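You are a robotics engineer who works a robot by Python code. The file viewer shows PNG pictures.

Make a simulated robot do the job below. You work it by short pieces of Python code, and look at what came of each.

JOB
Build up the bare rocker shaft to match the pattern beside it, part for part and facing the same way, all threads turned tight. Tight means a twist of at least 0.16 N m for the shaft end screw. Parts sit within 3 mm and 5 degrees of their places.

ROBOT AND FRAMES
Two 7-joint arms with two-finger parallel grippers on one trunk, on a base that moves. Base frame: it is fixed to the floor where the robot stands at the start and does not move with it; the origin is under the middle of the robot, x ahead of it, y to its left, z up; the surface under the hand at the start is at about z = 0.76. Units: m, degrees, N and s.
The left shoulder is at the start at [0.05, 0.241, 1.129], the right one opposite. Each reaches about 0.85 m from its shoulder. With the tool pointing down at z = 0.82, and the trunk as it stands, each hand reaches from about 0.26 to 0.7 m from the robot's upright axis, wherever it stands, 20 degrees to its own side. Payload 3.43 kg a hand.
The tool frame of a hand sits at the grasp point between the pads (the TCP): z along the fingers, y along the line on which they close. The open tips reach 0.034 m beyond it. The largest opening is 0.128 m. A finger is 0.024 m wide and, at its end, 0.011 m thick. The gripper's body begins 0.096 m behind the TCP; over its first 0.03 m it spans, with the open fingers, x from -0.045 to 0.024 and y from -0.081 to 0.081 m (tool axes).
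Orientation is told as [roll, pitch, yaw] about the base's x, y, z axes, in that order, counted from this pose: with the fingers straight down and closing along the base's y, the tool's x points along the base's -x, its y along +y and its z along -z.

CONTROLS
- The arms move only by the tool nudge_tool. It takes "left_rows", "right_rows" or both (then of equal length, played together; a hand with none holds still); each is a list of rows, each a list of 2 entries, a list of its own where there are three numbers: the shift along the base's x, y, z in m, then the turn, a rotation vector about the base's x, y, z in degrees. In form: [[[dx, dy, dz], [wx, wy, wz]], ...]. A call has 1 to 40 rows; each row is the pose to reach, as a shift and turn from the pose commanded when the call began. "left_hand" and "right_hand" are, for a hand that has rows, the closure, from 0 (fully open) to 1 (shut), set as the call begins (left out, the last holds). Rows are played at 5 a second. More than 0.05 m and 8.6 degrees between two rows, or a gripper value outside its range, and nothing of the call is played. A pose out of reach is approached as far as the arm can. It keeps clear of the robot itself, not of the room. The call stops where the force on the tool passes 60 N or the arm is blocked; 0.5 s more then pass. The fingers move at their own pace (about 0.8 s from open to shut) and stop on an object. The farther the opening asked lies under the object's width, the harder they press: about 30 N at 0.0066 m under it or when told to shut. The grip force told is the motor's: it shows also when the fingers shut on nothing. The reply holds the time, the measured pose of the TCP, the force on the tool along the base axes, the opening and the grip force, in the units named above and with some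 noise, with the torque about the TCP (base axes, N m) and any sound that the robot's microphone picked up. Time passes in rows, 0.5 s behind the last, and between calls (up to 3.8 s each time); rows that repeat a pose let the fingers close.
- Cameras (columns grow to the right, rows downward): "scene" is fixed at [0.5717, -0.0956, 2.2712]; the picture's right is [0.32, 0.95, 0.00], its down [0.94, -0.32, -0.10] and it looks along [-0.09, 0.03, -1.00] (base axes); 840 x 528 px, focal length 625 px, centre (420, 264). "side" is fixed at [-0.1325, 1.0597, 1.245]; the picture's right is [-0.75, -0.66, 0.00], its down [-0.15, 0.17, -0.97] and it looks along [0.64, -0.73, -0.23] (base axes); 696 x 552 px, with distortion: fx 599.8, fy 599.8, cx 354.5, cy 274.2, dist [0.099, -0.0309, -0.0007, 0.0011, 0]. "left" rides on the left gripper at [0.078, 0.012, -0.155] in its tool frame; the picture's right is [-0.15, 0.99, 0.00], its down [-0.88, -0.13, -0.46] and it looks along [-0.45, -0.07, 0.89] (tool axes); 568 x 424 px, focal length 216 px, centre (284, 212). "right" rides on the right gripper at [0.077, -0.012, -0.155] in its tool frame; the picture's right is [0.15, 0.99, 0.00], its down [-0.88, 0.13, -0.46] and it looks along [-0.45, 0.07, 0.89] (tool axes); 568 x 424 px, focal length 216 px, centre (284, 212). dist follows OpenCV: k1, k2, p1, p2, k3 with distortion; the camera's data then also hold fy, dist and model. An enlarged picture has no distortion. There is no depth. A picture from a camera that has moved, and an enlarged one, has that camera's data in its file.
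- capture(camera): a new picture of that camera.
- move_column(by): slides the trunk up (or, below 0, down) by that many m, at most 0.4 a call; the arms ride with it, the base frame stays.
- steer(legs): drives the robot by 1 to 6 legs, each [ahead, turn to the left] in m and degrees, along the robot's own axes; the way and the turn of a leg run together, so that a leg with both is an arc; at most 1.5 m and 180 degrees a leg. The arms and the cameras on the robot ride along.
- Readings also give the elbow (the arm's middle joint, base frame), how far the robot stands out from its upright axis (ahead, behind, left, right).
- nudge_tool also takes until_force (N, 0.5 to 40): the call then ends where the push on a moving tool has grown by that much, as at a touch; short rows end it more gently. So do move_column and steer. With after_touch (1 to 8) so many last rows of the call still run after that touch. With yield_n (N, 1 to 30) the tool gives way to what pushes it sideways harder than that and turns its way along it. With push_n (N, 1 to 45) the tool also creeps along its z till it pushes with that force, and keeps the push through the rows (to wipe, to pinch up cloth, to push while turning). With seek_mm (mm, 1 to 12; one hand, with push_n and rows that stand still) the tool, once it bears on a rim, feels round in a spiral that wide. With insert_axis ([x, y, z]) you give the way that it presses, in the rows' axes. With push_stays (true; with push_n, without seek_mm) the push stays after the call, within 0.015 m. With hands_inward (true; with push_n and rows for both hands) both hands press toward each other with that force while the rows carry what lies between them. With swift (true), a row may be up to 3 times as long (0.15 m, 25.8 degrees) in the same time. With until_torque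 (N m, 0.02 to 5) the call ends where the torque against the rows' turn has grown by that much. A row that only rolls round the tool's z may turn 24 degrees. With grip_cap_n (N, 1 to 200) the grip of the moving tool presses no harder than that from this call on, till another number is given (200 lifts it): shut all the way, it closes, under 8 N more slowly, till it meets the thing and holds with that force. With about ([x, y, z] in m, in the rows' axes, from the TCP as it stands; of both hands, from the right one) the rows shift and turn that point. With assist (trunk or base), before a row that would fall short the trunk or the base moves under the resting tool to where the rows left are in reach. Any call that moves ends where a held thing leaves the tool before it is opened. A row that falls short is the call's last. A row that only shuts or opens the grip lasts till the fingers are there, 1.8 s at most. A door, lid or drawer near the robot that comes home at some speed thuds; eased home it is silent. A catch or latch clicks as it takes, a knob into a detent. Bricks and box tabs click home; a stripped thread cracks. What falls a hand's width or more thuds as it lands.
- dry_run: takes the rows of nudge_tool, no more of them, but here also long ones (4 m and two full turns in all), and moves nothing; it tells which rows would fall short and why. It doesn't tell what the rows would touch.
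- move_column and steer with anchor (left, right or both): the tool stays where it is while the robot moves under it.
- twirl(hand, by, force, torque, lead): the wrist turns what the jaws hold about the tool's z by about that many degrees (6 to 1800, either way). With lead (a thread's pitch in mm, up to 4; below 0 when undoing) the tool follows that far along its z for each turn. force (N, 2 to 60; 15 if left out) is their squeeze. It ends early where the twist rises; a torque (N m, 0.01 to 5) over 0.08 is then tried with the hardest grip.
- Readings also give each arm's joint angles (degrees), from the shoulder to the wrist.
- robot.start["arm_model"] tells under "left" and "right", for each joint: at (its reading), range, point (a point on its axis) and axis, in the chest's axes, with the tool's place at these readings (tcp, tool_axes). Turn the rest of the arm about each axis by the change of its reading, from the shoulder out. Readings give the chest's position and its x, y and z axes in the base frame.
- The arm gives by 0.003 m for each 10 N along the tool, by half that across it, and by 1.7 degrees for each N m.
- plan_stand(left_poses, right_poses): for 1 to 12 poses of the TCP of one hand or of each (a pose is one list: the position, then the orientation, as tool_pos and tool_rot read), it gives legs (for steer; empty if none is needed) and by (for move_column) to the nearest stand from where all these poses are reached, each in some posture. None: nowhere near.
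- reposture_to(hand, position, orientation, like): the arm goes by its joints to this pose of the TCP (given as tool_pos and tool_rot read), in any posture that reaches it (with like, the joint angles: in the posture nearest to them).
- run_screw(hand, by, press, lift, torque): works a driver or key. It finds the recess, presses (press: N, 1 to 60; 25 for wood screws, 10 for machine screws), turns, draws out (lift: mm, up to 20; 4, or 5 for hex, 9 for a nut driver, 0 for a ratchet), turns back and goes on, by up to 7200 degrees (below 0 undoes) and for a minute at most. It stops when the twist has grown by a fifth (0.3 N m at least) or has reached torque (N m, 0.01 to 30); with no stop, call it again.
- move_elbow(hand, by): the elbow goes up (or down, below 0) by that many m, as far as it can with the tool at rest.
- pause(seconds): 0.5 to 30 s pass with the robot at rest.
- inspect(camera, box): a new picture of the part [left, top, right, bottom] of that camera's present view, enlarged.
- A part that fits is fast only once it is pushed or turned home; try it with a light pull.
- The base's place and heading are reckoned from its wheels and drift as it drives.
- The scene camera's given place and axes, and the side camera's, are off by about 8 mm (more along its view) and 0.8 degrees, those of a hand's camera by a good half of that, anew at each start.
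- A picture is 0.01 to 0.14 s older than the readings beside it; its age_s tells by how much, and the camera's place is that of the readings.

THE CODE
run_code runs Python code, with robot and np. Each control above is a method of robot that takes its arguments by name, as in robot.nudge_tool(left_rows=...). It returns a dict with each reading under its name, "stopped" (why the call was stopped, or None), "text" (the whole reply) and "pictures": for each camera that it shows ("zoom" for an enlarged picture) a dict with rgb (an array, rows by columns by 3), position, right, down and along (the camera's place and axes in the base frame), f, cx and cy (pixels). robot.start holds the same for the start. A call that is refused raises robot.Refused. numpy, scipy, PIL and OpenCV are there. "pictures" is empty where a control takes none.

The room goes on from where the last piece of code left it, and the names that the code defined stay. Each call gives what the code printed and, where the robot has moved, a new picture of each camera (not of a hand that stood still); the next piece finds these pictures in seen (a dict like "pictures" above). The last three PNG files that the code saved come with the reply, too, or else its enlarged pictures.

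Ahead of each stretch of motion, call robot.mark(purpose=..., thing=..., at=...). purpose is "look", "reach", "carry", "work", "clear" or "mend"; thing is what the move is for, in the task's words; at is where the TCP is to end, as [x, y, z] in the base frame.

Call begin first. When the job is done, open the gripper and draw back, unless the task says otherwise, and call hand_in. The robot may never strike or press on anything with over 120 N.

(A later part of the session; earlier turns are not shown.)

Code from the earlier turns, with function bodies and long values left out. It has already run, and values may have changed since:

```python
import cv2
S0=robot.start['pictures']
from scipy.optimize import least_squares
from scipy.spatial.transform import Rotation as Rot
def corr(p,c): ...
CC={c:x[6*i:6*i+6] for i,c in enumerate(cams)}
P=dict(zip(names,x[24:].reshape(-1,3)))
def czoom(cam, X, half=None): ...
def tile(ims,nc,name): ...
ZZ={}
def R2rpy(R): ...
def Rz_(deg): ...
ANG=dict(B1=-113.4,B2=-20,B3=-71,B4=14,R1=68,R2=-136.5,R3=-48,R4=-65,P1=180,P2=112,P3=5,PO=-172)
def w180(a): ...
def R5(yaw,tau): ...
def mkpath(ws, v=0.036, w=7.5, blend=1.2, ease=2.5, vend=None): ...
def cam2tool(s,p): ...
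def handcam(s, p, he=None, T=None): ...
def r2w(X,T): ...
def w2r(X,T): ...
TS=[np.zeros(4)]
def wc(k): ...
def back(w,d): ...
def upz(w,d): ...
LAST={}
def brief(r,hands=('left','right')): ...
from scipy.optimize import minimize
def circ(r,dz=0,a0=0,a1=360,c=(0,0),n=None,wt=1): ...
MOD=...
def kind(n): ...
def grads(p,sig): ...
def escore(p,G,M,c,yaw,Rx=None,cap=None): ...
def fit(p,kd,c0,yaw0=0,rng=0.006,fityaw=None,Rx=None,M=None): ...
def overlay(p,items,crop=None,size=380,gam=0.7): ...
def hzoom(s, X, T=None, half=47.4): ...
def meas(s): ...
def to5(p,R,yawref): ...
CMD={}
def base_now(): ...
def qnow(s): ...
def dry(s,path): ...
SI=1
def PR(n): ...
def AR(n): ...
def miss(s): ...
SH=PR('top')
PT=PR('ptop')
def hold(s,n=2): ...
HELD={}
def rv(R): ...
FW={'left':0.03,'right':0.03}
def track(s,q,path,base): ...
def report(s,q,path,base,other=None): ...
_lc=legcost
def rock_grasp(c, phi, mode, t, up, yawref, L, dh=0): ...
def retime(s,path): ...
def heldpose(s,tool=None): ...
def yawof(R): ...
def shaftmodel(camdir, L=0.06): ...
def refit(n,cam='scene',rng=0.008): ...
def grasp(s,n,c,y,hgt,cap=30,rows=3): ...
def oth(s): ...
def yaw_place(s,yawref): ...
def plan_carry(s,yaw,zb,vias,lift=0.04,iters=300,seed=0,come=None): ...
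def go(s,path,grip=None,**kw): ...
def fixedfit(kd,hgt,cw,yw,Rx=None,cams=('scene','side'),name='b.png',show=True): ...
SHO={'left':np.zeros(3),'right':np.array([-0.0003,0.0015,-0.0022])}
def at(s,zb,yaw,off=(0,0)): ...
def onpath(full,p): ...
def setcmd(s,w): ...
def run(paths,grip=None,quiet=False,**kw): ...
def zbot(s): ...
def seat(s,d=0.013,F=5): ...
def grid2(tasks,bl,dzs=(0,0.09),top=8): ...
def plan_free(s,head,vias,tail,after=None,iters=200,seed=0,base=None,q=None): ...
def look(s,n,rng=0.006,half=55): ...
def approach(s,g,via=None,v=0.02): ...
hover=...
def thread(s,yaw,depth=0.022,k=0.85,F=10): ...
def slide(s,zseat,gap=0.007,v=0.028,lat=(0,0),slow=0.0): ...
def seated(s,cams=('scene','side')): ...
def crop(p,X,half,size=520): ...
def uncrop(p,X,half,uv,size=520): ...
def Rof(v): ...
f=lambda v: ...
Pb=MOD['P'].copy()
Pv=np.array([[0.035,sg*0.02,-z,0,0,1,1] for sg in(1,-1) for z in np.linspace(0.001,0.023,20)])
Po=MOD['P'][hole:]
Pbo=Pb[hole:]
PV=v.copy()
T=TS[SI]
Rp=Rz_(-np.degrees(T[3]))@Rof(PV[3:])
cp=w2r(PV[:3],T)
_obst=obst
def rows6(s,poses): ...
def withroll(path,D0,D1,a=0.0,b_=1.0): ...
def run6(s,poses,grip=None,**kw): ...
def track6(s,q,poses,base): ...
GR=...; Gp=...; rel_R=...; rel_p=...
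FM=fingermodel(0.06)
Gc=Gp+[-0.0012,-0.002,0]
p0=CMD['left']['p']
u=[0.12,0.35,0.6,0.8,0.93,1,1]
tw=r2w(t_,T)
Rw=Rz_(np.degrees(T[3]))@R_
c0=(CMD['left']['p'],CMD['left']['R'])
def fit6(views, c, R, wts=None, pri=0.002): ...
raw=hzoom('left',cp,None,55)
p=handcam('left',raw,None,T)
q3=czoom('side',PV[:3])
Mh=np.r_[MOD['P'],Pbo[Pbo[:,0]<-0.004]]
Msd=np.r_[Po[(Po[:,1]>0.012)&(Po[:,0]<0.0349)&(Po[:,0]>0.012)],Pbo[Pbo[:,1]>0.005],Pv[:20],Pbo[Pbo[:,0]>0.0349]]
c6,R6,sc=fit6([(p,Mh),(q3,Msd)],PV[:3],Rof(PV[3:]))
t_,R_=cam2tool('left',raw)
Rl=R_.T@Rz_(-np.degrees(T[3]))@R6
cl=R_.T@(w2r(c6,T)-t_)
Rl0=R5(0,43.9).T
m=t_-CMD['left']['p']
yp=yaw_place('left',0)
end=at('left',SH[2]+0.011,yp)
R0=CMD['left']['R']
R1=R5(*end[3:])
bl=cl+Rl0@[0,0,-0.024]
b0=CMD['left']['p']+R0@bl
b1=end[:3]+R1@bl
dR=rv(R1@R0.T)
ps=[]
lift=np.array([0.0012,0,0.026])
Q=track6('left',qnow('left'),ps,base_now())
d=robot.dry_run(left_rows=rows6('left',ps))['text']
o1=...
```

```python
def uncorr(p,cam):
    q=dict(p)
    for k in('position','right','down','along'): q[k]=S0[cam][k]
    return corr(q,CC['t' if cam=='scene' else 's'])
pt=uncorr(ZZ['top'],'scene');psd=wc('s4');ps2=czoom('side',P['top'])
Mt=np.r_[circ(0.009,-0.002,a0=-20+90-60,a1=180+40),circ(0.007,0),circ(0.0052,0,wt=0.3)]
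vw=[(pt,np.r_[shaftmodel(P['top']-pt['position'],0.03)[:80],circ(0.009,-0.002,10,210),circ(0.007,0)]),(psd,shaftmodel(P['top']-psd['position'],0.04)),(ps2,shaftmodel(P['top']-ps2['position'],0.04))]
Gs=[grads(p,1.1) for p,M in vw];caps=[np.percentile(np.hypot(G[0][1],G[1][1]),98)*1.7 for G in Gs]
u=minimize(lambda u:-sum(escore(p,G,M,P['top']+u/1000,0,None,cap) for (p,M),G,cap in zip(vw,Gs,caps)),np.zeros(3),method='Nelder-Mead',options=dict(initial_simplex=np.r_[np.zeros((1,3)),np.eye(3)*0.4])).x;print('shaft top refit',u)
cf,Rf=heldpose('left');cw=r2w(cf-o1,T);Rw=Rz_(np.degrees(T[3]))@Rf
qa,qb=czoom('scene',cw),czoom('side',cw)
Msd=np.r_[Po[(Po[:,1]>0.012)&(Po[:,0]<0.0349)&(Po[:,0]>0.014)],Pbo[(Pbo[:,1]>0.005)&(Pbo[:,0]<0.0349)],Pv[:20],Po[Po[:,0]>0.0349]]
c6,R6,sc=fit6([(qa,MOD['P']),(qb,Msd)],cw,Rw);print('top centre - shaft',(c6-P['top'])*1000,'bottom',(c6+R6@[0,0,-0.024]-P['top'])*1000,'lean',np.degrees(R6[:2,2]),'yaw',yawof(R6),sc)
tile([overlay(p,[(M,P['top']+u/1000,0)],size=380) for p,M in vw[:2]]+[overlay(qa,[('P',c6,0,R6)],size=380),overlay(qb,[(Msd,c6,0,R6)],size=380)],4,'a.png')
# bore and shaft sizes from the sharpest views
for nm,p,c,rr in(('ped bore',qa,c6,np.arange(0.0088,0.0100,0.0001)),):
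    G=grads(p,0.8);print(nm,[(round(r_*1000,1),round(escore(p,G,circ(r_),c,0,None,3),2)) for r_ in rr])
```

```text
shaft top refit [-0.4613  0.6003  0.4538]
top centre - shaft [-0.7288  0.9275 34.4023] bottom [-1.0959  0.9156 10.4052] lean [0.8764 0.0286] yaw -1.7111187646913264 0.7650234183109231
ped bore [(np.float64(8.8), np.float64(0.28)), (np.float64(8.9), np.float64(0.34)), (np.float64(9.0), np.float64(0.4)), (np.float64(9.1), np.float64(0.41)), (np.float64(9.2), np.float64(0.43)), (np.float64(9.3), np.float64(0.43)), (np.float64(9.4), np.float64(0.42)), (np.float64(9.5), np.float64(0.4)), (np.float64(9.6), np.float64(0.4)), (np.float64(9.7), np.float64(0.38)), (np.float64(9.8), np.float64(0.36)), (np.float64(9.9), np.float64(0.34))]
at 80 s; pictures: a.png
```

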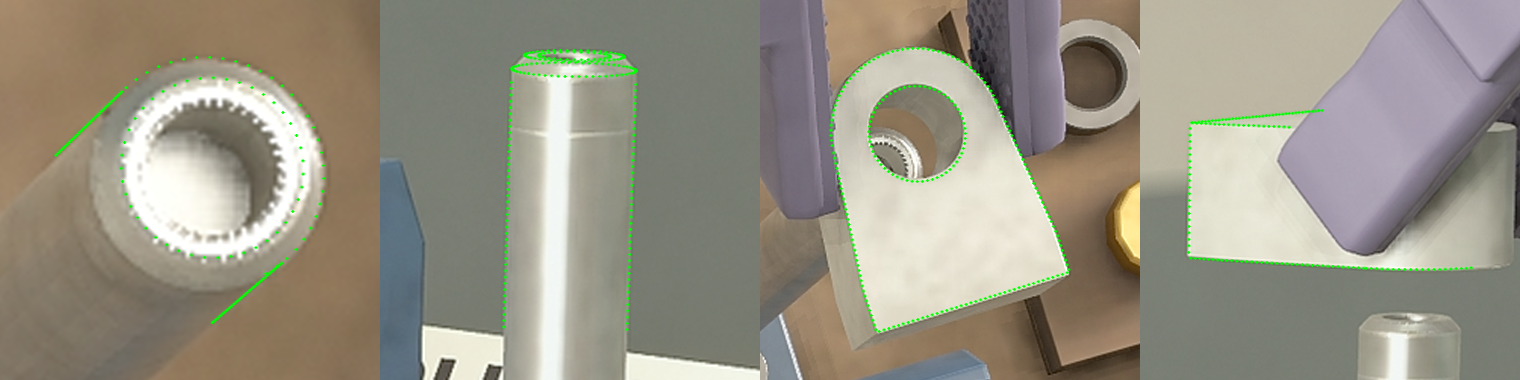

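```python
TOPF=P['top']+[-0.0002,0.0006,0.0003]
def adopt(s,cw,Rw):
    # take the fixed cameras' pose of the held part as the truth for this insertion
    t,R=meas(s);H=HELD[s];T=TS[SI];Rr=Rz_(-np.degrees(T[3]))@Rw
    H['Rl']=R.T@Rr;Ru=Rz_(yawof(Rr))@H['Rl'].T;w=to5(t,Ru,0);H['tau']=w[4];H['dyaw']=w180(w[3]-yawof(Rr))
    c=t+R@H['cl'];SHO[s]=c-SH-(cw-TOPF)@Rz_(np.degrees(T[3]));print(' offset',(SHO[s]*1000).round(1),'tau %.2f dyaw %.2f'%(H['tau'],H['dyaw']))
def thread(s,yaw,depth=0.03,F=6,v=0.002):
    m=miss(s)
    w1=at(s,SH[2]+0.003,yaw)-m;w2=at(s,SH[2]-0.008,yaw)-m;w3=at(s,SH[2]-depth,yaw)-m
    lin=lambda a,b_,st:np.linspace(a,b_,max(1,int(np.ceil(np.linalg.norm((b_-a)[:3])/st)))+1)[1:]
    r=run({s:np.r_[lin(CMD[s]['w'],w1,0.003),lin(w1,w2,v),lin(w2,w3,0.004)]},until_force=F)
    c,R=heldpose(s);print(' bottom - shaft top mm',((c+R@[0,0,-HELD[s]['h']]-SH-SHO[s])*1000).round(1),'yaw %.1f'%yawof(R));return r
adopt('left',c6,R6);yp=yaw_place('left',0)
r=thread('left',yp,depth=0.035)
def pedfit(s):
    cf,Rf=heldpose(s);cw=r2w(cf-SHO[s],TS[SI]);Rw=Rz_(np.degrees(TS[SI][3]))@Rf;qa,qb=czoom('scene',cw),czoom('side',cw)
    c6,R6,sc=fit6([(qa,MOD['P']),(qb,Msd)],cw,Rw);print(' top - shaft',((c6-TOPF)*1000).round(1),'bottom',((c6+R6@[0,0,-0.024]-TOPF)*1000).round(1),'lean',np.degrees(R6[:2,2]).round(2),'yaw %.1f score %.2f'%(yawof(R6),sc))
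    tile([overlay(qa,[('P',c6,0,R6)],size=380),overlay(qb,[(Msd,c6,0,R6)],size=380)],2,'a.png');return c6,R6
c6,R6=pedfit('left')
```

```text
offset [-1.1 -1.5 -0.3] tau 44.40 dyaw -1.19
t 83.3 stopped: None base [0.0001, 0.0029, 20.8] chest [0.0007, 0.0002, 1.2327]
  left [0.4257, 0.2013, 1.1299] [0.5, -44.3, -4.0] F [0.4, 0.3, -0.7] M [0.05, 0.03, 0.0] w 0.0352 30.2 q [113.5, 34.9, -99.8, 127.0, -115.7, 67.0, -102.9] E [0.1356, 0.479, 1.336]
  extra {"left joints allow a turn about the tool's z of": [100.0, -310.0], 'stops so far': '1, the hardest at 95 N'}
   left miss mm [2.3 1.7 0. ] deg [0.32 0.62 0.18]
 bottom - shaft top mm [  0.6   1.8 -34.5] yaw -2.3
 top - shaft [  0.7   0.  -10. ] bottom [  0.4   0.2 -34. ] lean [ 0.92 -0.33] yaw -2.7 score 0.74
at 83 s; pictures: scene, left, side, a.png
```

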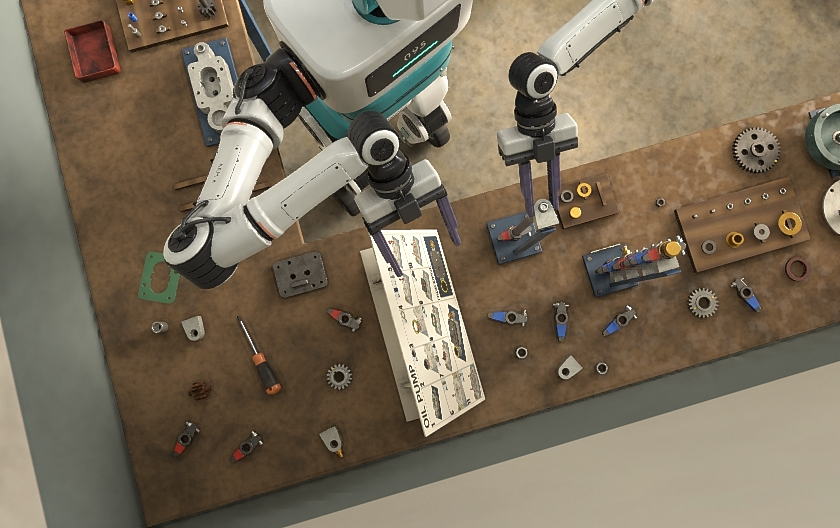

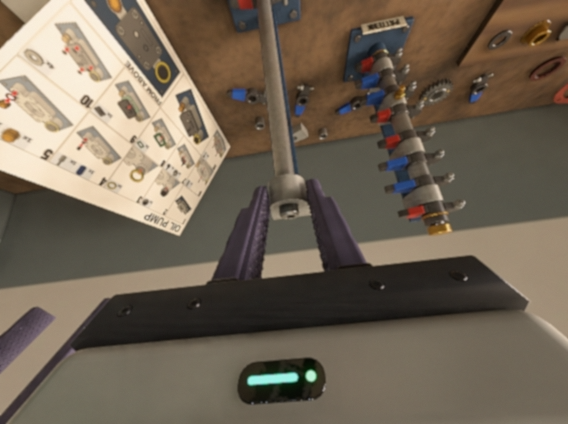

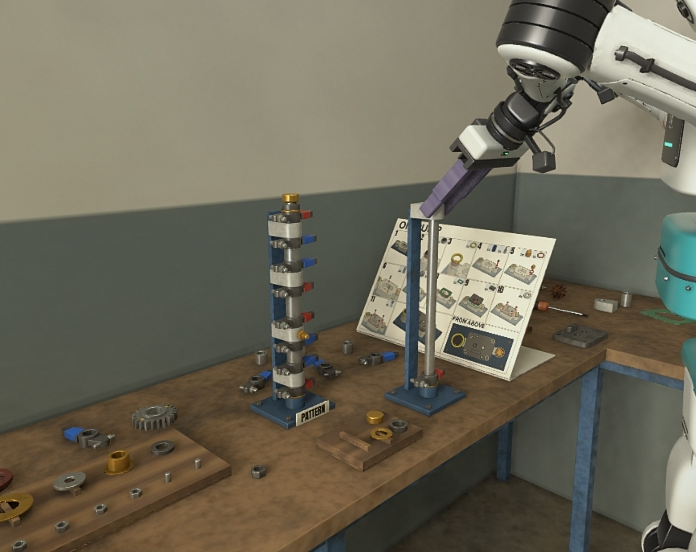

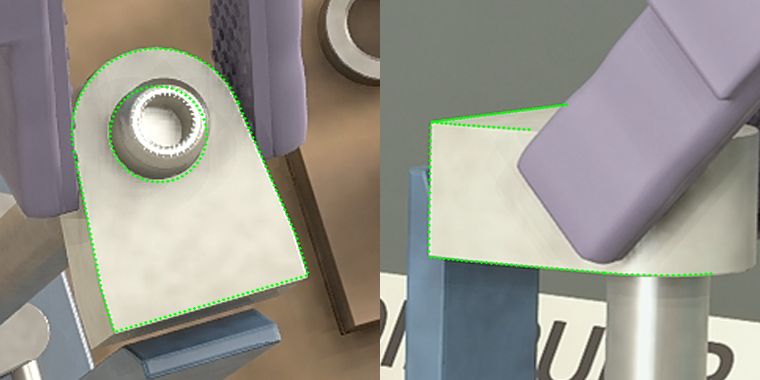

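```python
w=CMD['left']['w']
for zb in(0.803,0.84,0.87):
    p=mkpath([w,upz(w,zb-zbot('left'))],v=0.016);report('left',qnow('left'),p,base_now(),oth('left'));print(zb,dry('left',p))
print(LAST['trunk travel left (down, up)'])
```

```text
n=21 err 0.0205 jm [57. 43. 14. 14.  0. 48. 70.] dq 5 end [  89.   20. -133.  112. -164.   55.  -71.] E [0.21 0.43 1.21] {'f_shaft': (0.001, 20), 'f_post': (0.025, 20)}
0.803 left hand would fall short: row 18, 19, 20, 21 (row 18: joint 5 at its end (1 is at the shoulder); short by 0.008 m and 0.0 degrees; another posture of the arm reaches the last pose; with assist the robot looks for a place from which the rows are in reach)
 n=19 err 0.0030 jm [57. 49. 24. 14.  0. 48. 70.] dq 4 end [  85.   26. -123.  117. -164.   59.  -79.] E [0.18 0.46 1.2 ] {'f_shaft': (0.009, 3), 'f_post': (0.03, 18)}
0.84 every row is in reach
 n=17 err 0.0006 jm [57. 53. 30. 14.  3. 48. 70.] dq 3 end [  84.   30. -117.  121. -161.   62.  -85.] E [0.17 0.47 1.2 ] {'f_shaft': (0.009, 3), 'f_post': (0.031, 0)}
0.87 every row is in reach
[-0.404, -0.003]
at 83 s; pictures: scene, side
```

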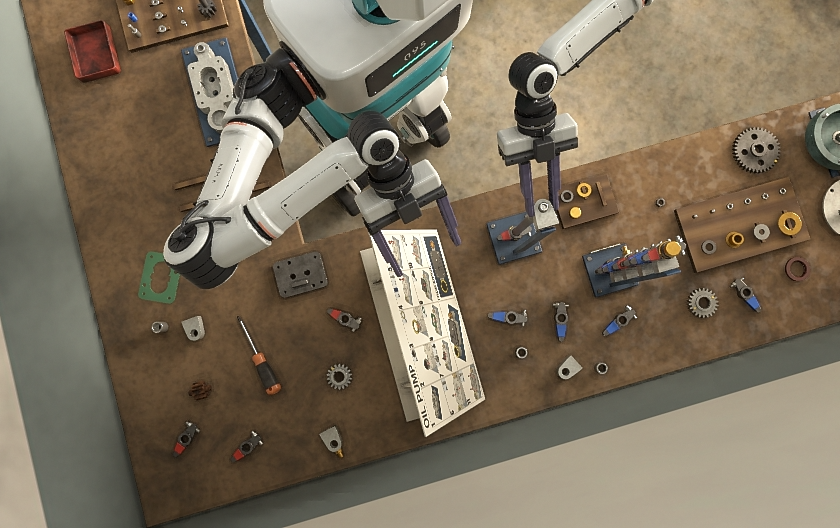

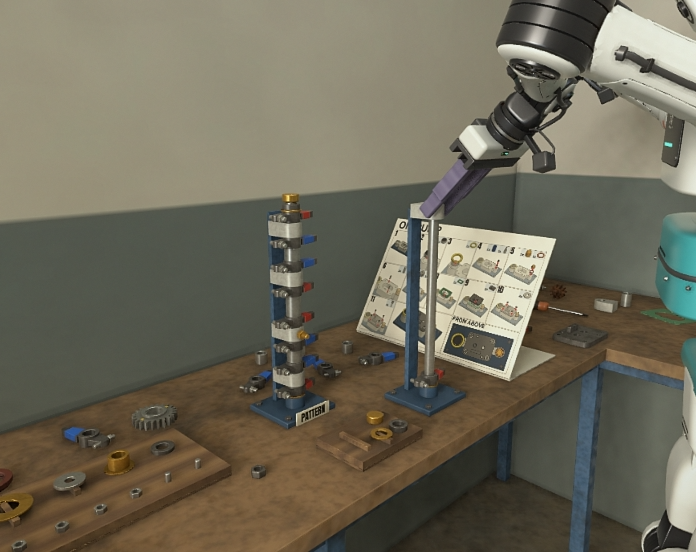

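```python
def slideF(s,zb,F=12,lat=(0,0)):
    w=CMD[s]['w'];dz=zb-zbot(s);n=max(1,int(np.ceil(-dz/0.02)))
    r=run({s:np.linspace(w,upz(w,dz)+np.r_[lat,0,0,0],n+1)[1:]},until_force=F);print(' bottom at %.4f'%zbot(s));return r
def rebase(call):
    # a trunk or base move: the commanded poses ride along with the hands
    before={s:meas(s) for s in CMD};r=call();brief(r)
    for s in CMD:
        p0,R0=before[s];p1,R1=meas(s);dy=np.degrees(rv(R1@R0.T)[2]);w=CMD[s]['w'].copy()
        w[:3]=p1+Rz_(dy)@(w[:3]-p0);w[3]+=dy;setcmd(s,w)
    return r
robot.mark(purpose='carry',thing='pedestal',at=at('left',0.811,yp)[:3].round(4).tolist())
r=slideF('left',0.905)
if not r['stopped']:
    r=rebase(lambda:robot.move_column(by=-0.087,until_force=10));print(zbot('left'))
    if not r['stopped']: r=seat('left')
c6,R6=pedfit('left');print(c6)
```

```text
t 91.3 stopped: None base [0.0001, 0.0029, 20.8] chest [-0.0004, -0.0, 1.2309]
  left [0.4259, 0.2009, 0.9397] [0.6, -44.3, -3.8] F [-0.8, -0.3, -1.1] M [-0.04, 0.06, 0.02] w 0.0352 29.5 q [89.1, 30.9, -114.6, 123.4, -153.2, 62.9, -88.7] E [0.1659, 0.4736, 1.218]
  extra {"left joints allow a turn about the tool's z of": [120.0, -310.0], 'stops so far': '1, the hardest at 95 N'}
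   left miss mm [1.1 1.5 0.4] deg [0.33 0.47 0.04]
 bottom at 0.9055
t 97.2 stopped: None base [0.0001, 0.0029, 20.8] chest [0.0005, 0.0004, 1.1477]
  left [0.4263, 0.2019, 0.8546] [0.6, -44.3, -3.8] F [-0.1, -0.4, -0.6] M [0.01, 0.03, 0.04] w 0.0352 30.0 q [89.0, 30.7, -115.3, 123.1, -153.8, 62.6, -88.0] E [0.1699, 0.4711, 1.1344]
  right [0.4501, -0.0406, 1.1252] [0.3, -37.8, 9.5] F [0.2, 1.0, 0.1] M [0.05, -0.01, 0.0] w 0.1019 0.0 q [123.7, 49.9, -86.1, 133.2, -91.8, 98.9, -88.0] E [0.3759, -0.3533, 1.2683]
  extra {'stops so far': '1, the hardest at 95 N'}
0.8188368852304907
t 98.9 stopped: stopped in row 6 (left hand): the force on the tool changed by as much as was asked; the commanded pose now lies on the row's line, as far along as the tool got base [0.0001, 0.0029, 20.8] chest [0.0003, 0.0005, 1.1476]
  left [0.4259, 0.2018, 0.846] [0.5, -44.4, -3.8] F [-0.3, 0.0, 0.2] M [0.01, -0.01, 0.0] w 0.0352 30.1 q [87.8, 30.4, -115.6, 122.4, -155.2, 62.4, -87.6] E [0.1682, 0.4721, 1.1291]
  extra {"left joints allow a turn about the tool's z of": [120.0, -300.0], 'stops so far': '1, the hardest at 95 N'}
   left miss mm [2.6 2.5 5.1] deg [0.39 0.38 0.21]
 bottom at 0.8106 yaw -2.2
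 top - shaft [   0.5   -0.3 -294.4] bottom [   0.2   -0.1 -318.4] lean [ 0.9  -0.38] yaw -2.6 score 0.64
[0.447  0.1955 0.8342]
at 99 s; pictures: scene, right, left, side, a.png
```

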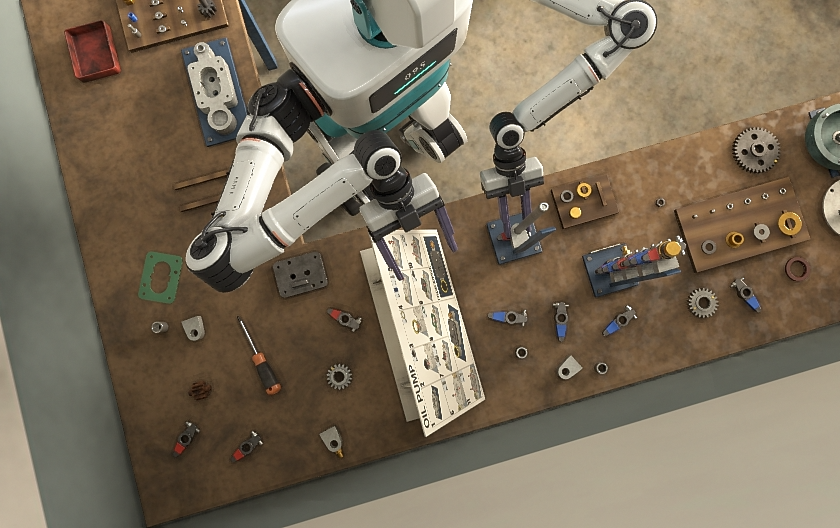

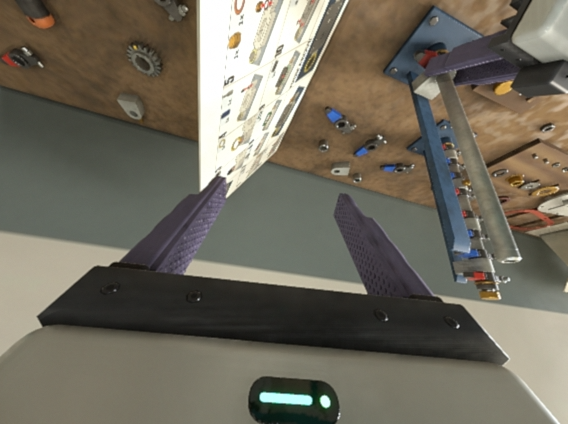

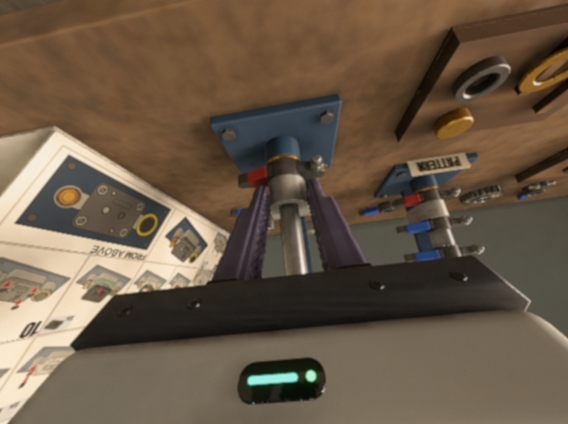

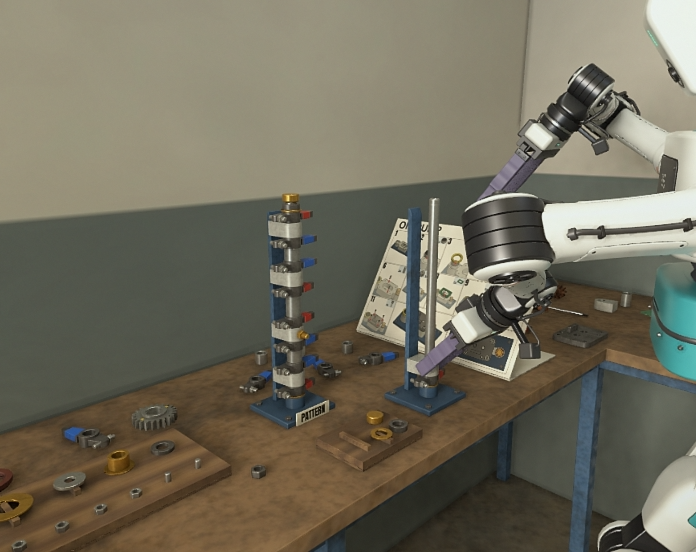

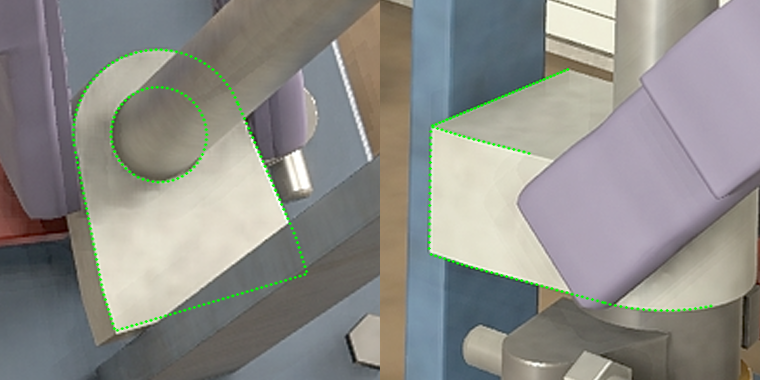

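```python
def after_leg(b,ahead,turn):
    h0=np.radians(b[2]);dh=np.radians(turn);k=ahead*(np.sin(dh/2)/(dh/2) if abs(dh)>1e-6 else 1)
    return (b[0]+k*np.cos(h0+dh/2),b[1]+k*np.sin(h0+dh/2),b[2]+turn,b[3])
def ride(w,b0,b1):
    d=b1[2]-b0[2];p=Rz_(d)@(w[:3]-[b0[0],b0[1],b0[3]])+[b1[0],b1[1],b1[3]];return np.r_[p,w[3]+d,w[4]]
b0=base_now();b1=after_leg(b0,0.10,-25);print(b1)
gB=rock_grasp(PR('B4'),AR('B4'),0,44,1,190,0.056);wait=ride(back(gB,0.11)+[0,0,0.02,0,0],b1,b0);print(gB,wait)
wl=CMD['left']['w'];FW['left']=0.035
pl_=plan_free('left',[wl,back(wl,0.06)],[[0.33,0.36,0.92,50,25],[0.33,0.62,0.92,140,-10]],[wait],iters=350)
q=track('left',qnow('left'),pl_,b0)[0][-1]
q=report('left',q,mkpath([ride(wait,b0,b1),back(gB,0.03),gB]),b1)
pl_=np.r_[hold('left',3),retime('left',pl_)];print(len(pl_),dry('left',pl_))
```

```text
(np.float64(0.09849377194961924), np.float64(0.014653857548872993), np.float64(-4.297759890297282), 1.1476)
[  0.7421   0.6752   0.7952 194.2502 -44.    ] [  0.2453   0.8228   0.8944 219.2502 -44.    ]
 cost 6.8 [[0.327, 0.471, 0.858, 47.742, 8.562], [0.327, 0.48, 0.86, 146.737, -3.585]]
 n=37 err 0.0005 jm [70. 54. 32. 11.  8. 38. 71.] dq 7 end [  94.   87. -110.   75.  -94.   31.   12.] E [-0.11  0.54  1.14] {'f_shaft': (0.01, 0), 'f_post': (0.034, 0)}
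 n=6 err 0.0003 jm [ 77.  61.  34.  32.  71.  85. 146.] dq 14 end [  69.   61. -100.   34.  -52.   24.  -26.] E [0.34 0.5  1.08] {'f_table': (0.002, 5)}
43 every row is in reach
at 99 s; pictures: scene, side
```

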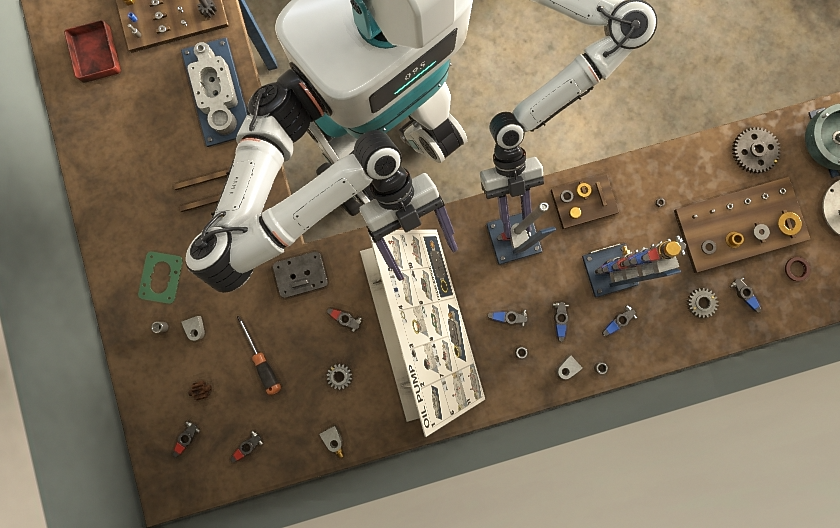

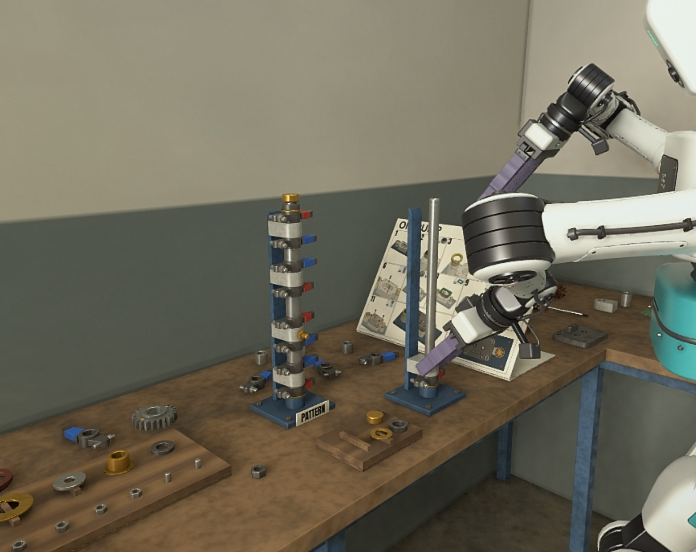

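```python
def legcost(s,q,path,base,free,other=None):
    c,Q,E,D=_lc(s,q,path,base,free,other);d=np.diff(path,axis=0)
    dd=np.diff(d/[0.03,0.03,0.03,7.5,7.5],axis=0)[free[1:-1]]
    low=np.maximum(0.065-D['f_table'][free],0)/0.02
    return c+3*np.linalg.norm(d[:,:3],axis=1).sum()+np.abs(d[:,3:]).sum()/120+2.5*(dd**2).sum()+0.5*(low**2).sum(),Q,E,D
b1=after_leg(b0,0.11,-25);wait=ride(back(gB,0.11)+[0,0,0.02,0,0],b1,b0)
pl_=plan_free('left',[wl,back(wl,0.06)],[[0.35,0.39,0.92,65,18],[0.31,0.61,0.92,145,-14]],[wait],iters=250)
q=track('left',qnow('left'),pl_,b0)[0][-1]
q=report('left',q,mkpath([ride(wait,b0,b1),back(gB,0.03),gB]),b1)
pl_=np.r_[hold('left',4),retime('left',pl_)];d=dry('left',pl_);print(len(pl_),d);print(pl_[3:14].round(3))
```

```text
cost 7.6 [[0.311, 0.367, 0.865, 44.399, 12.738], [0.263, 0.545, 0.872, 109.596, -10.5]]
 n=37 err 0.0008 jm [73. 54. 32. 10.  8. 36. 85.] dq 12 end [  90.   89. -106.   78.  -96.   31.   13.] E [-0.12  0.54  1.14] {'f_shaft': (0.009, 0), 'f_post': (0.034, 0)}
 n=6 err 0.0002 jm [ 80.  59.  37.  38.  69.  85. 150.] dq 14 end [  69.   64. -100.   40.  -56.   22.  -22.] E [0.34 0.51 1.09] {'f_table': (0.002, 5)}
43 every row is in reach
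[[ 0.423  0.199  0.846 -3.547 44.774]
 [ 0.419  0.2    0.85  -3.34  44.636]
 [ 0.406  0.204  0.862 -2.593 44.137]
 [ 0.388  0.212  0.875 -0.417 42.683]
 [ 0.374  0.226  0.882  3.638 39.974]
 [ 0.363  0.245  0.882  9.031 36.37 ]
 [ 0.354  0.266  0.879 14.967 32.404]
 [ 0.345  0.287  0.876 21.029 28.354]
 [ 0.336  0.307  0.873 27.111 24.299]
 [ 0.328  0.328  0.871 33.218 20.291]
 [ 0.32   0.349  0.868 39.418 16.468]]
at 99 s; pictures: scene, side
```

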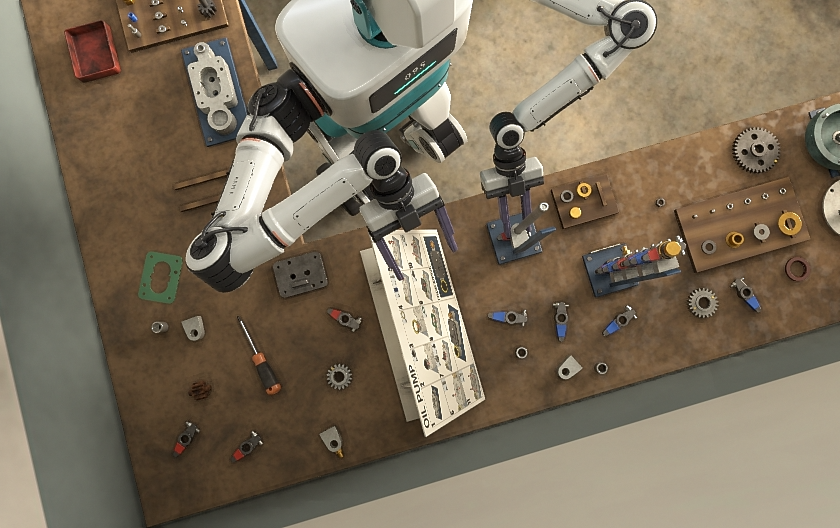

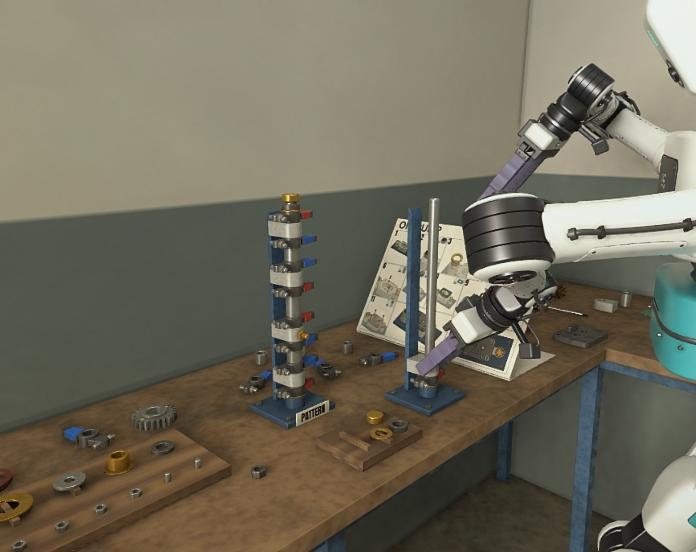

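```python
robot.mark(purpose='clear',thing='pedestal',at=wait[:3].round(4).tolist())
r=go('left',pl_,0.052)
if not r['stopped']:
    robot.mark(purpose='reach',thing='blue rocker',at=gB[:3].round(4).tolist())
    r=rebase(lambda:robot.steer(legs=[[0.11,-25]]))
    cw,yw,ims=fixedfit('P',0.024,np.r_[TOPF[:2],0.834],-2.8,show=False);cw2,yw2,ims2=fixedfit('R',0.018,np.r_[TOPF[:2],0.8098],-93,show=False);tile(ims+ims2,4,'a.png')
```

```text
t 108.4 stopped: None base [0.0001, 0.0029, 20.8] chest [-0.0002, -0.0005, 1.1518]
  left [0.2396, 0.8193, 0.8952] [0.1, 44.4, -140.9] F [1.0, 0.2, 0.1] M [0.01, 0.03, -0.03] w 0.0517 0.0 q [80.6, 88.3, -96.5, 76.7, -95.1, 30.5, 11.9] E [-0.1235, 0.5432, 1.1451]
  extra {"left joints allow a turn about the tool's z of": [180.0, -160.0], 'stops so far': '1, the hardest at 95 N'}
   left miss mm [1.8 1.7 2.4] deg [ 0.09 -0.31 -0.08]
t 110.4 stopped: None base [0.1081, 0.018, -4.7] chest [0.1057, 0.0169, 1.1523]
  left [0.6721, 0.6525, 0.8956] [0.1, 44.3, -166.3] F [-0.2, 0.3, 1.0] M [0.02, -0.04, -0.03] w 0.0517 0.0 q [80.4, 88.3, -96.4, 76.9, -95.2, 30.5, 12.1] E [0.2267, 0.5578, 1.1438]
  right [0.4962, -0.2137, 1.1253] [0.3, -37.8, -15.9] F [-0.4, 0.3, -0.7] M [-0.02, -0.03, 0.0] w 0.1019 0.0 q [123.3, 50.0, -86.4, 133.6, -92.3, 98.7, -87.7] E [0.2951, -0.4684, 1.2726]
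  extra {'stops so far': '1, the hardest at 95 N'}
 fixed cams: shift mm [ 0.2 -0.1 -0.1] yaw -2.0 score 0.49  part - shaft top mm [  -0.     0.5 -294.3]
 fixed cams: shift mm [ 0.7  0.  -0.9] yaw -93.5 score 0.25  part - shaft top mm [   0.5    0.6 -319.3]
at 110 s; pictures: scene, right, left, side, a.png
```

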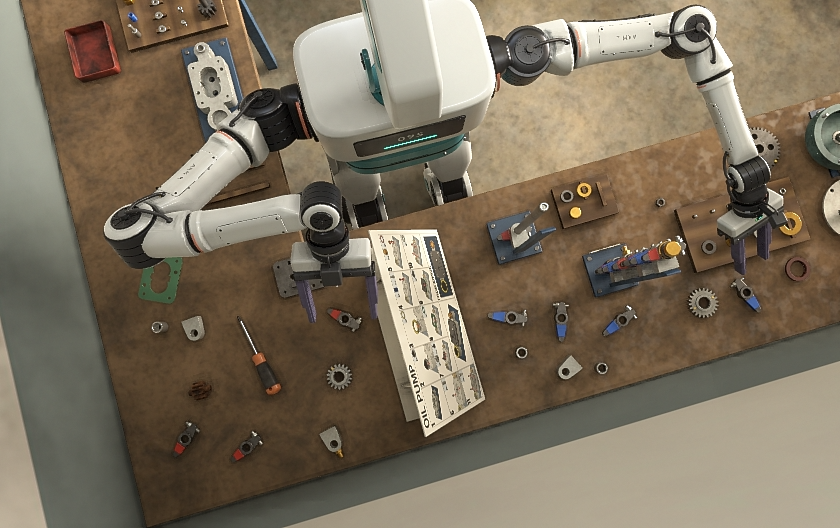

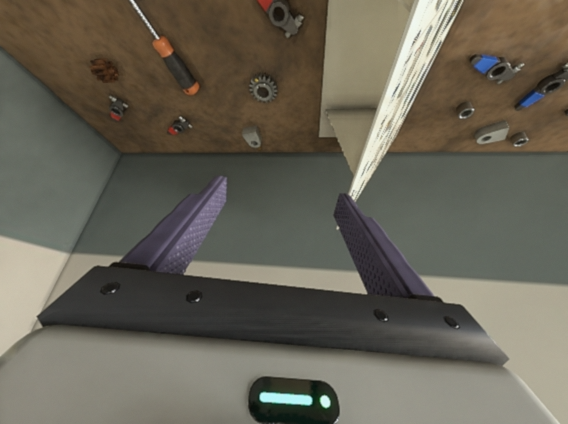

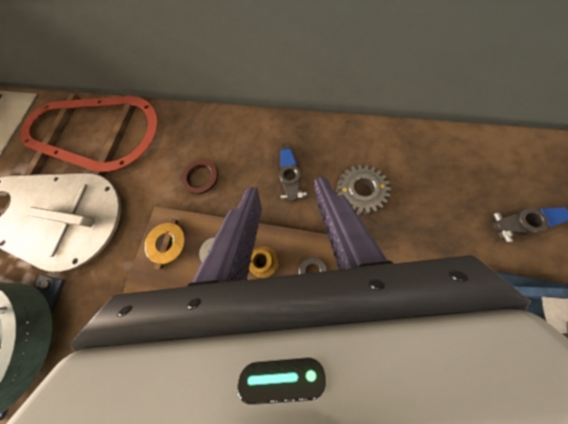

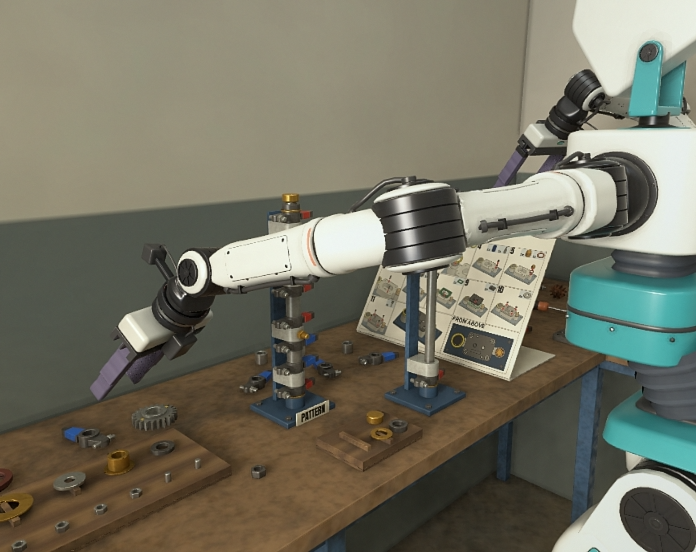

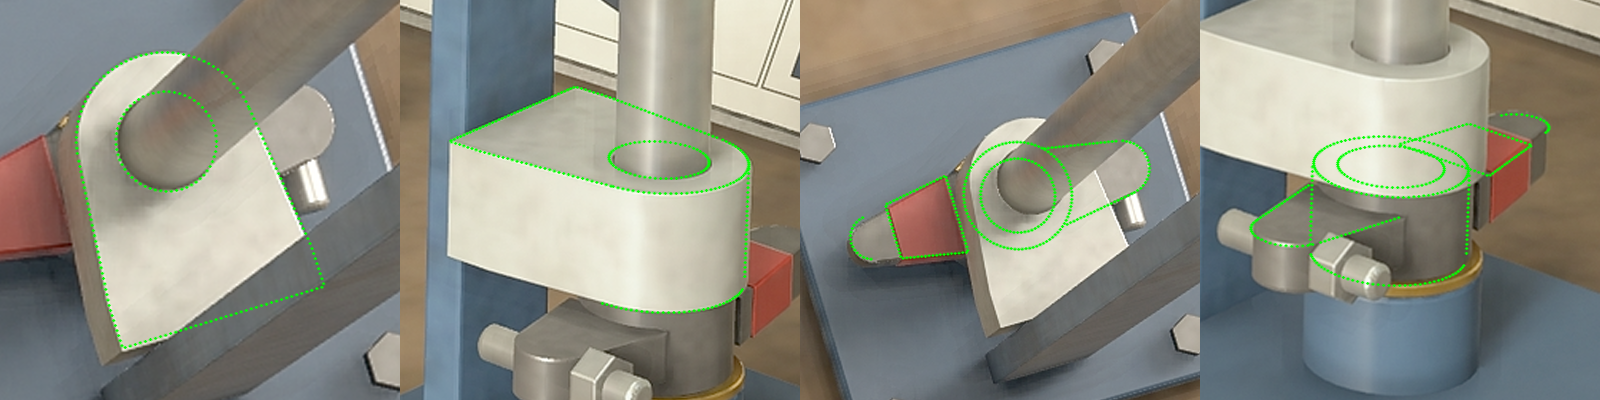

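```python
ZT=P['B1'][2]-0.018;HG=dict(R=0.018,B=0.018,P=0.024,S=0.022)
for n in['B1','B2','B3','B4','R2','R3','R4','P1','P2','PO','S1','S2','SL']:
    P[n]=np.r_[P[n][:2],ZT+(0.036 if n=='SL' else HG[n[0]])]
    c,y,q=refit(n,rng=0.007);P[n]=c
    if n in ANG: ANG[n]=y
def localize(sets,rng=0.009,name='a.png'):
    global SI,SH,PT
    T0=TS[SI].copy();A=[];ims=[]
    for s,names in sets.items():
        for n in names:
            p=handcam(s,hzoom(s,P[n],T0),None,T0);M=shaftmodel(P[n]-p['position'],0.03) if n=='top' else None
            c,y,sc=fit(p,kind(n),P[n],ANG.get(n,0),rng,M=M);A.append((w2r(c,T0),P[n],p['position'],sc));print(' ',s[0],n,((c-P[n])*1000).round(1)[:2],'yaw %+.1f'%(y-ANG.get(n,0)),'%.2f'%sc,end=';')
            im=overlay(p,[(kind(n) if M is None else M,c,y)],size=200);cv2.putText(im,n,(3,14),0,0.5,(255,255,0),1);ims.append(im)
    f=lambda v:np.r_[np.concatenate([(r2w(a,np.r_[v[0],v[1],T0[2],v[2]])-b_)[:2]/0.001 for a,b_,o,sc in A]),(v[2]-T0[3])/0.02]
    sol=least_squares(f,T0[[0,1,3]],loss='soft_l1',x_scale=0.001);v=sol.x
    TS.append(np.r_[v[0],v[1],T0[2],v[2]]);SI=len(TS)-1;SH=PR('top');PT=PR('ptop')
    print('\n T',(v[:2]*1000).round(1),'%.2f deg'%np.degrees(v[2]),'resid',sol.fun[:-1].reshape(-1,2).round(1).tolist());tile(ims,7,name)
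localize({'left':['B4','B3'],'right':['B1','S1','P2','PO','R4']})
```

```text
B1 scene moved mm [1.1 0.2 0. ] yaw -114.8 score 0.61
  B2 scene moved mm [0.4 0.4 0. ] yaw -19.8 score 0.71
  B3 scene moved mm [0.5 0.9 0. ] yaw -72.1 score 0.80
  B4 scene moved mm [ 0.4 -0.1  0. ] yaw 15.8 score 0.67
  R2 scene moved mm [-5.1 -1.4  0. ] yaw -137.1 score 0.61
  R3 scene moved mm [-7.7 -0.5  0. ] yaw -51.2 score 0.81
  R4 scene moved mm [-7.  -0.8  0. ] yaw -67.6 score 0.82
  P1 scene moved mm [0.1 0.6 0. ] yaw 180.5 score 0.91
  P2 scene moved mm [-4.1 -3.9  0. ] yaw 112.2 score 0.96
  PO scene moved mm [-6.8 -2.6  0. ] yaw -171.9 score 0.98
  S1 scene moved mm [0.6 0.1 0. ] yaw 0.0 score 0.87
  S2 scene moved mm [0.5 0.8 0. ] yaw 0.0 score 0.94
  SL scene moved mm [0.6 0.5 0. ] yaw 0.0 score 0.95
  l B4 [ 4.3 -6. ] yaw -1.0 0.65;  l B3 [ 1.  -3.1] yaw -0.1 0.51;  r B1 [ 3.  -4.1] yaw +0.0 0.63;  r S1 [ 3.1 -5.2] yaw +0.0 0.84;  r P2 [ 4.3 -5.8] yaw -0.7 0.87;  r PO [-3.4 -5.8] yaw -0.6 1.00;  r R4 [-5.7 -4.6] yaw -0.3 0.81;
 T [-1.  -1.9] 0.24 deg resid [[-1.6, -0.7], [-2.2, 1.9], [1.8, 0.1], [2.0, -0.3], [2.5, -0.1], [-0.3, -0.4], [-0.9, 0.3]]
at 110 s; pictures: a.png
```

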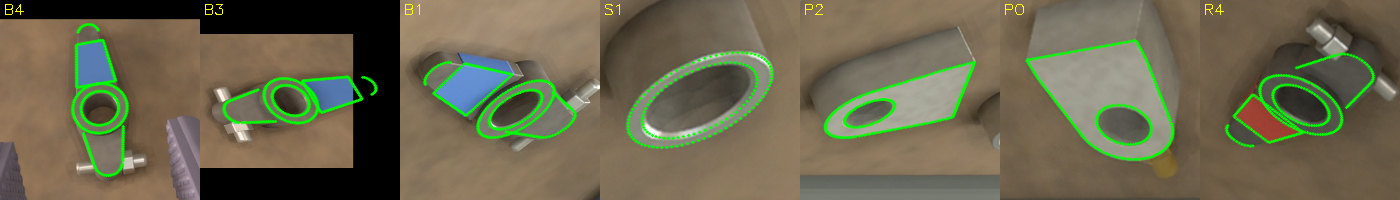

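```python
c,y=look('left','B4')
def pregrip(s,n,g,c0=None,y0=None):
    c0=PR(n) if c0 is None else c0;y0=(AR(n) if n in ANG else 0) if y0 is None else y0
    p=handcam(s,hzoom(s,c0,None,58));c,y,sc=fit(p,kind(n),c0,y0,0.004);w=to5(*meas(s),g[3])
    rel=Rz_(-g[3])@((w-g)[:3]-(c-c0))*1000
    print(' seen vs planned mm',((c-c0)*1000).round(1),'yaw %.1f'%(y-y0),'score %.2f'%sc,' hand off (along, closing, up)',rel.round(1),(w-g)[3:].round(1))
    tile([overlay(p,[(kind(n),c,y)],size=420)],1,'a.png');return c,y
gB=rock_grasp(c,y,0,44,1,190,0.056);m=miss('left');m[3:]=0;print(m)
p=approach('left',gB-m*0.7,v=0.028);d=dry('left',p);print(d)
if d.startswith('every'):
    r=go('left',p,0.046);c,y=pregrip('left','B4',gB,c,y)
```

```text
B4 seen vs map mm [-1.6 -0.6  0. ] yaw -0.4 score 0.67
[0.0023 0.0008 0.0024 0.     0.    ]
 n=9 err 0.0007 jm [ 90.  60.  48.  38.  69.  86. 158.] dq 7 end [ 65.  63. -93.  40. -67.  22. -14.] E [0.34 0.51 1.08] {'f_table': (0.0, 7)}
every row is in reach
t 112.3 stopped: None base [0.1083, 0.0181, -4.7] chest [0.1058, 0.0171, 1.1523]
  left [0.7477, 0.6684, 0.797] [0.4, 44.4, -164.6] F [0.6, -0.4, 0.1] M [0.01, 0.02, 0.03] w 0.0458 0.1 q [64.0, 63.1, -90.0, 39.1, -66.5, 22.8, -15.9] E [0.3379, 0.5077, 1.0802]
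  extra {"left joints allow a turn about the tool's z of": [160.0, -220.0], 'stops so far': '1, the hardest at 95 N'}
   left miss mm [1.5 2.  2.9] deg [-0.19 -0.33  0.03]
 seen vs planned mm [-0.1  1.1  0. ] yaw 0.2 score 0.53  hand off (along, closing, up) [-0.  -0.3  1.3] [ 0.  -0.3]
at 112 s; pictures: scene, left, side, b.png, a.png
```

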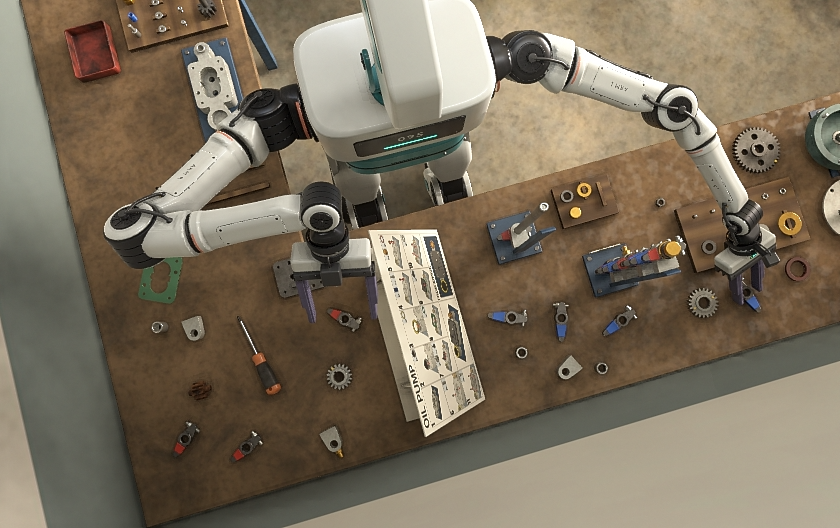

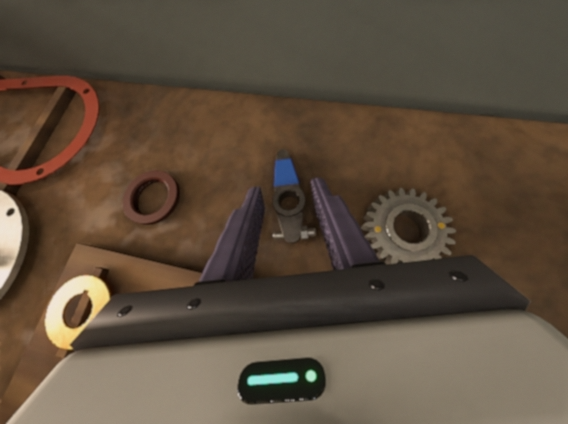

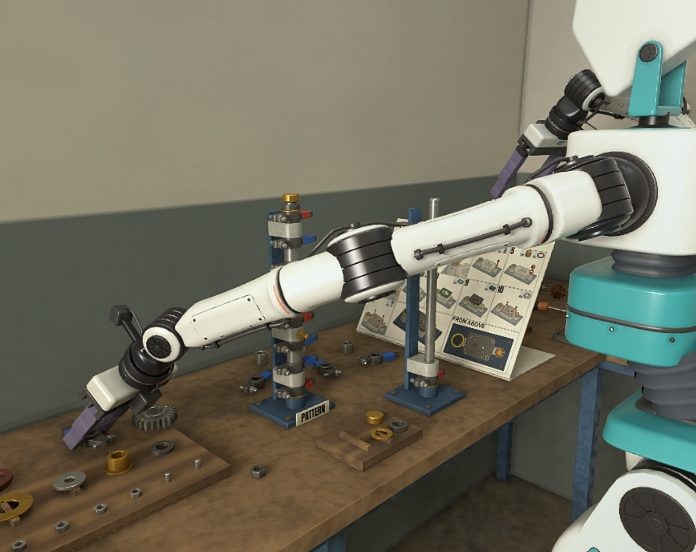

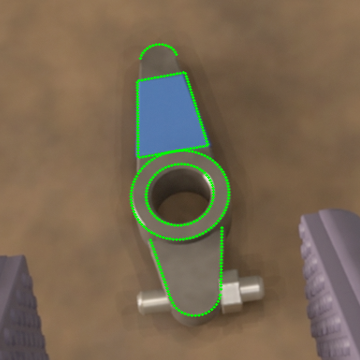

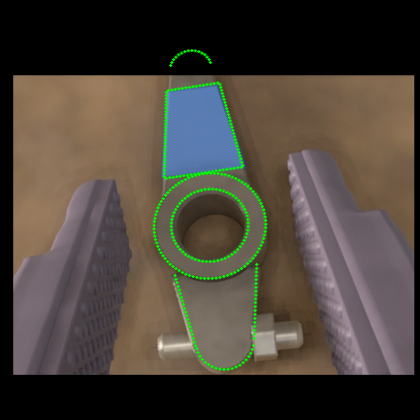

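```python
grasp('left','B4',c,y,0.018,cap=200)
SHO['left']=np.zeros(3);yp=yaw_place('left',90);print(yp);FW['left']=0.025
pb,bot=plan_carry('left',yp,0.835,[[0.62,0.64,0.98,170,-44],[0.47,0.42,1.17,110,-44]],lift=0.04,iters=250)
print(dry('left',np.r_[pb,mkpath([pb[-1],bot])]))
```

```text
t 113.7 stopped: None base [0.1083, 0.0181, -4.7] chest [0.1058, 0.0171, 1.1523]
  left [0.7478, 0.6683, 0.7969] [0.4, 44.4, -164.6] F [1.0, 0.5, -0.4] M [0.03, -0.01, 0.0] w 0.0296 29.6 q [64.0, 63.1, -90.1, 39.2, -66.6, 22.7, -15.6] E [0.3379, 0.5077, 1.0802]
  extra {"left joints allow a turn about the tool's z of": [160.0, -220.0], 'stops so far': '1, the hardest at 95 N'}
   left miss mm [1.5 1.7 2.9] deg [-0.15 -0.35  0.06]
 on closing moved mm [-0.1  0.2  0. ] turn -0.0 score 0.48
 cl mm [-1.3 -0.3 24.2] tau -44.30 dyaw 179.87
86.82505045592032
 cost 9.6 [[0.602, 0.583, 0.962, 160.572, -43.075], [0.473, 0.456, 1.092, 119.654, -44.276]]
 n=25 err 0.0007 jm [ 74.  37.  53.  30.  89.  16. 115.] dq 8 end [ 95.  78. -55. 114. -41.  90. -36.] E [0.28 0.55 1.17] {'f_shaft': (0.018, 24), 'f_post': (0.035, 24), 'f_pattern': (0.042, 14), 'f_table': (0.006, 0)}
 n=12 err 0.0001 jm [ 76.  57.  63.  17. 104.  26.  99.] dq 4 end [ 61.  86. -84. 123. -60.  50. -73.] E [0.24 0.56 1.14] {'h_shaft': (0.032, 11), 'f_shaft': (-0.0, 11), 'h_post': (0.043, 10), 'f_post': (-0.005, 10), 'h_pattern': (0.027, 10)}
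 lowest near the shaft 0.000
every row is in reach
at 114 s; pictures: scene, left, side, a.png
```

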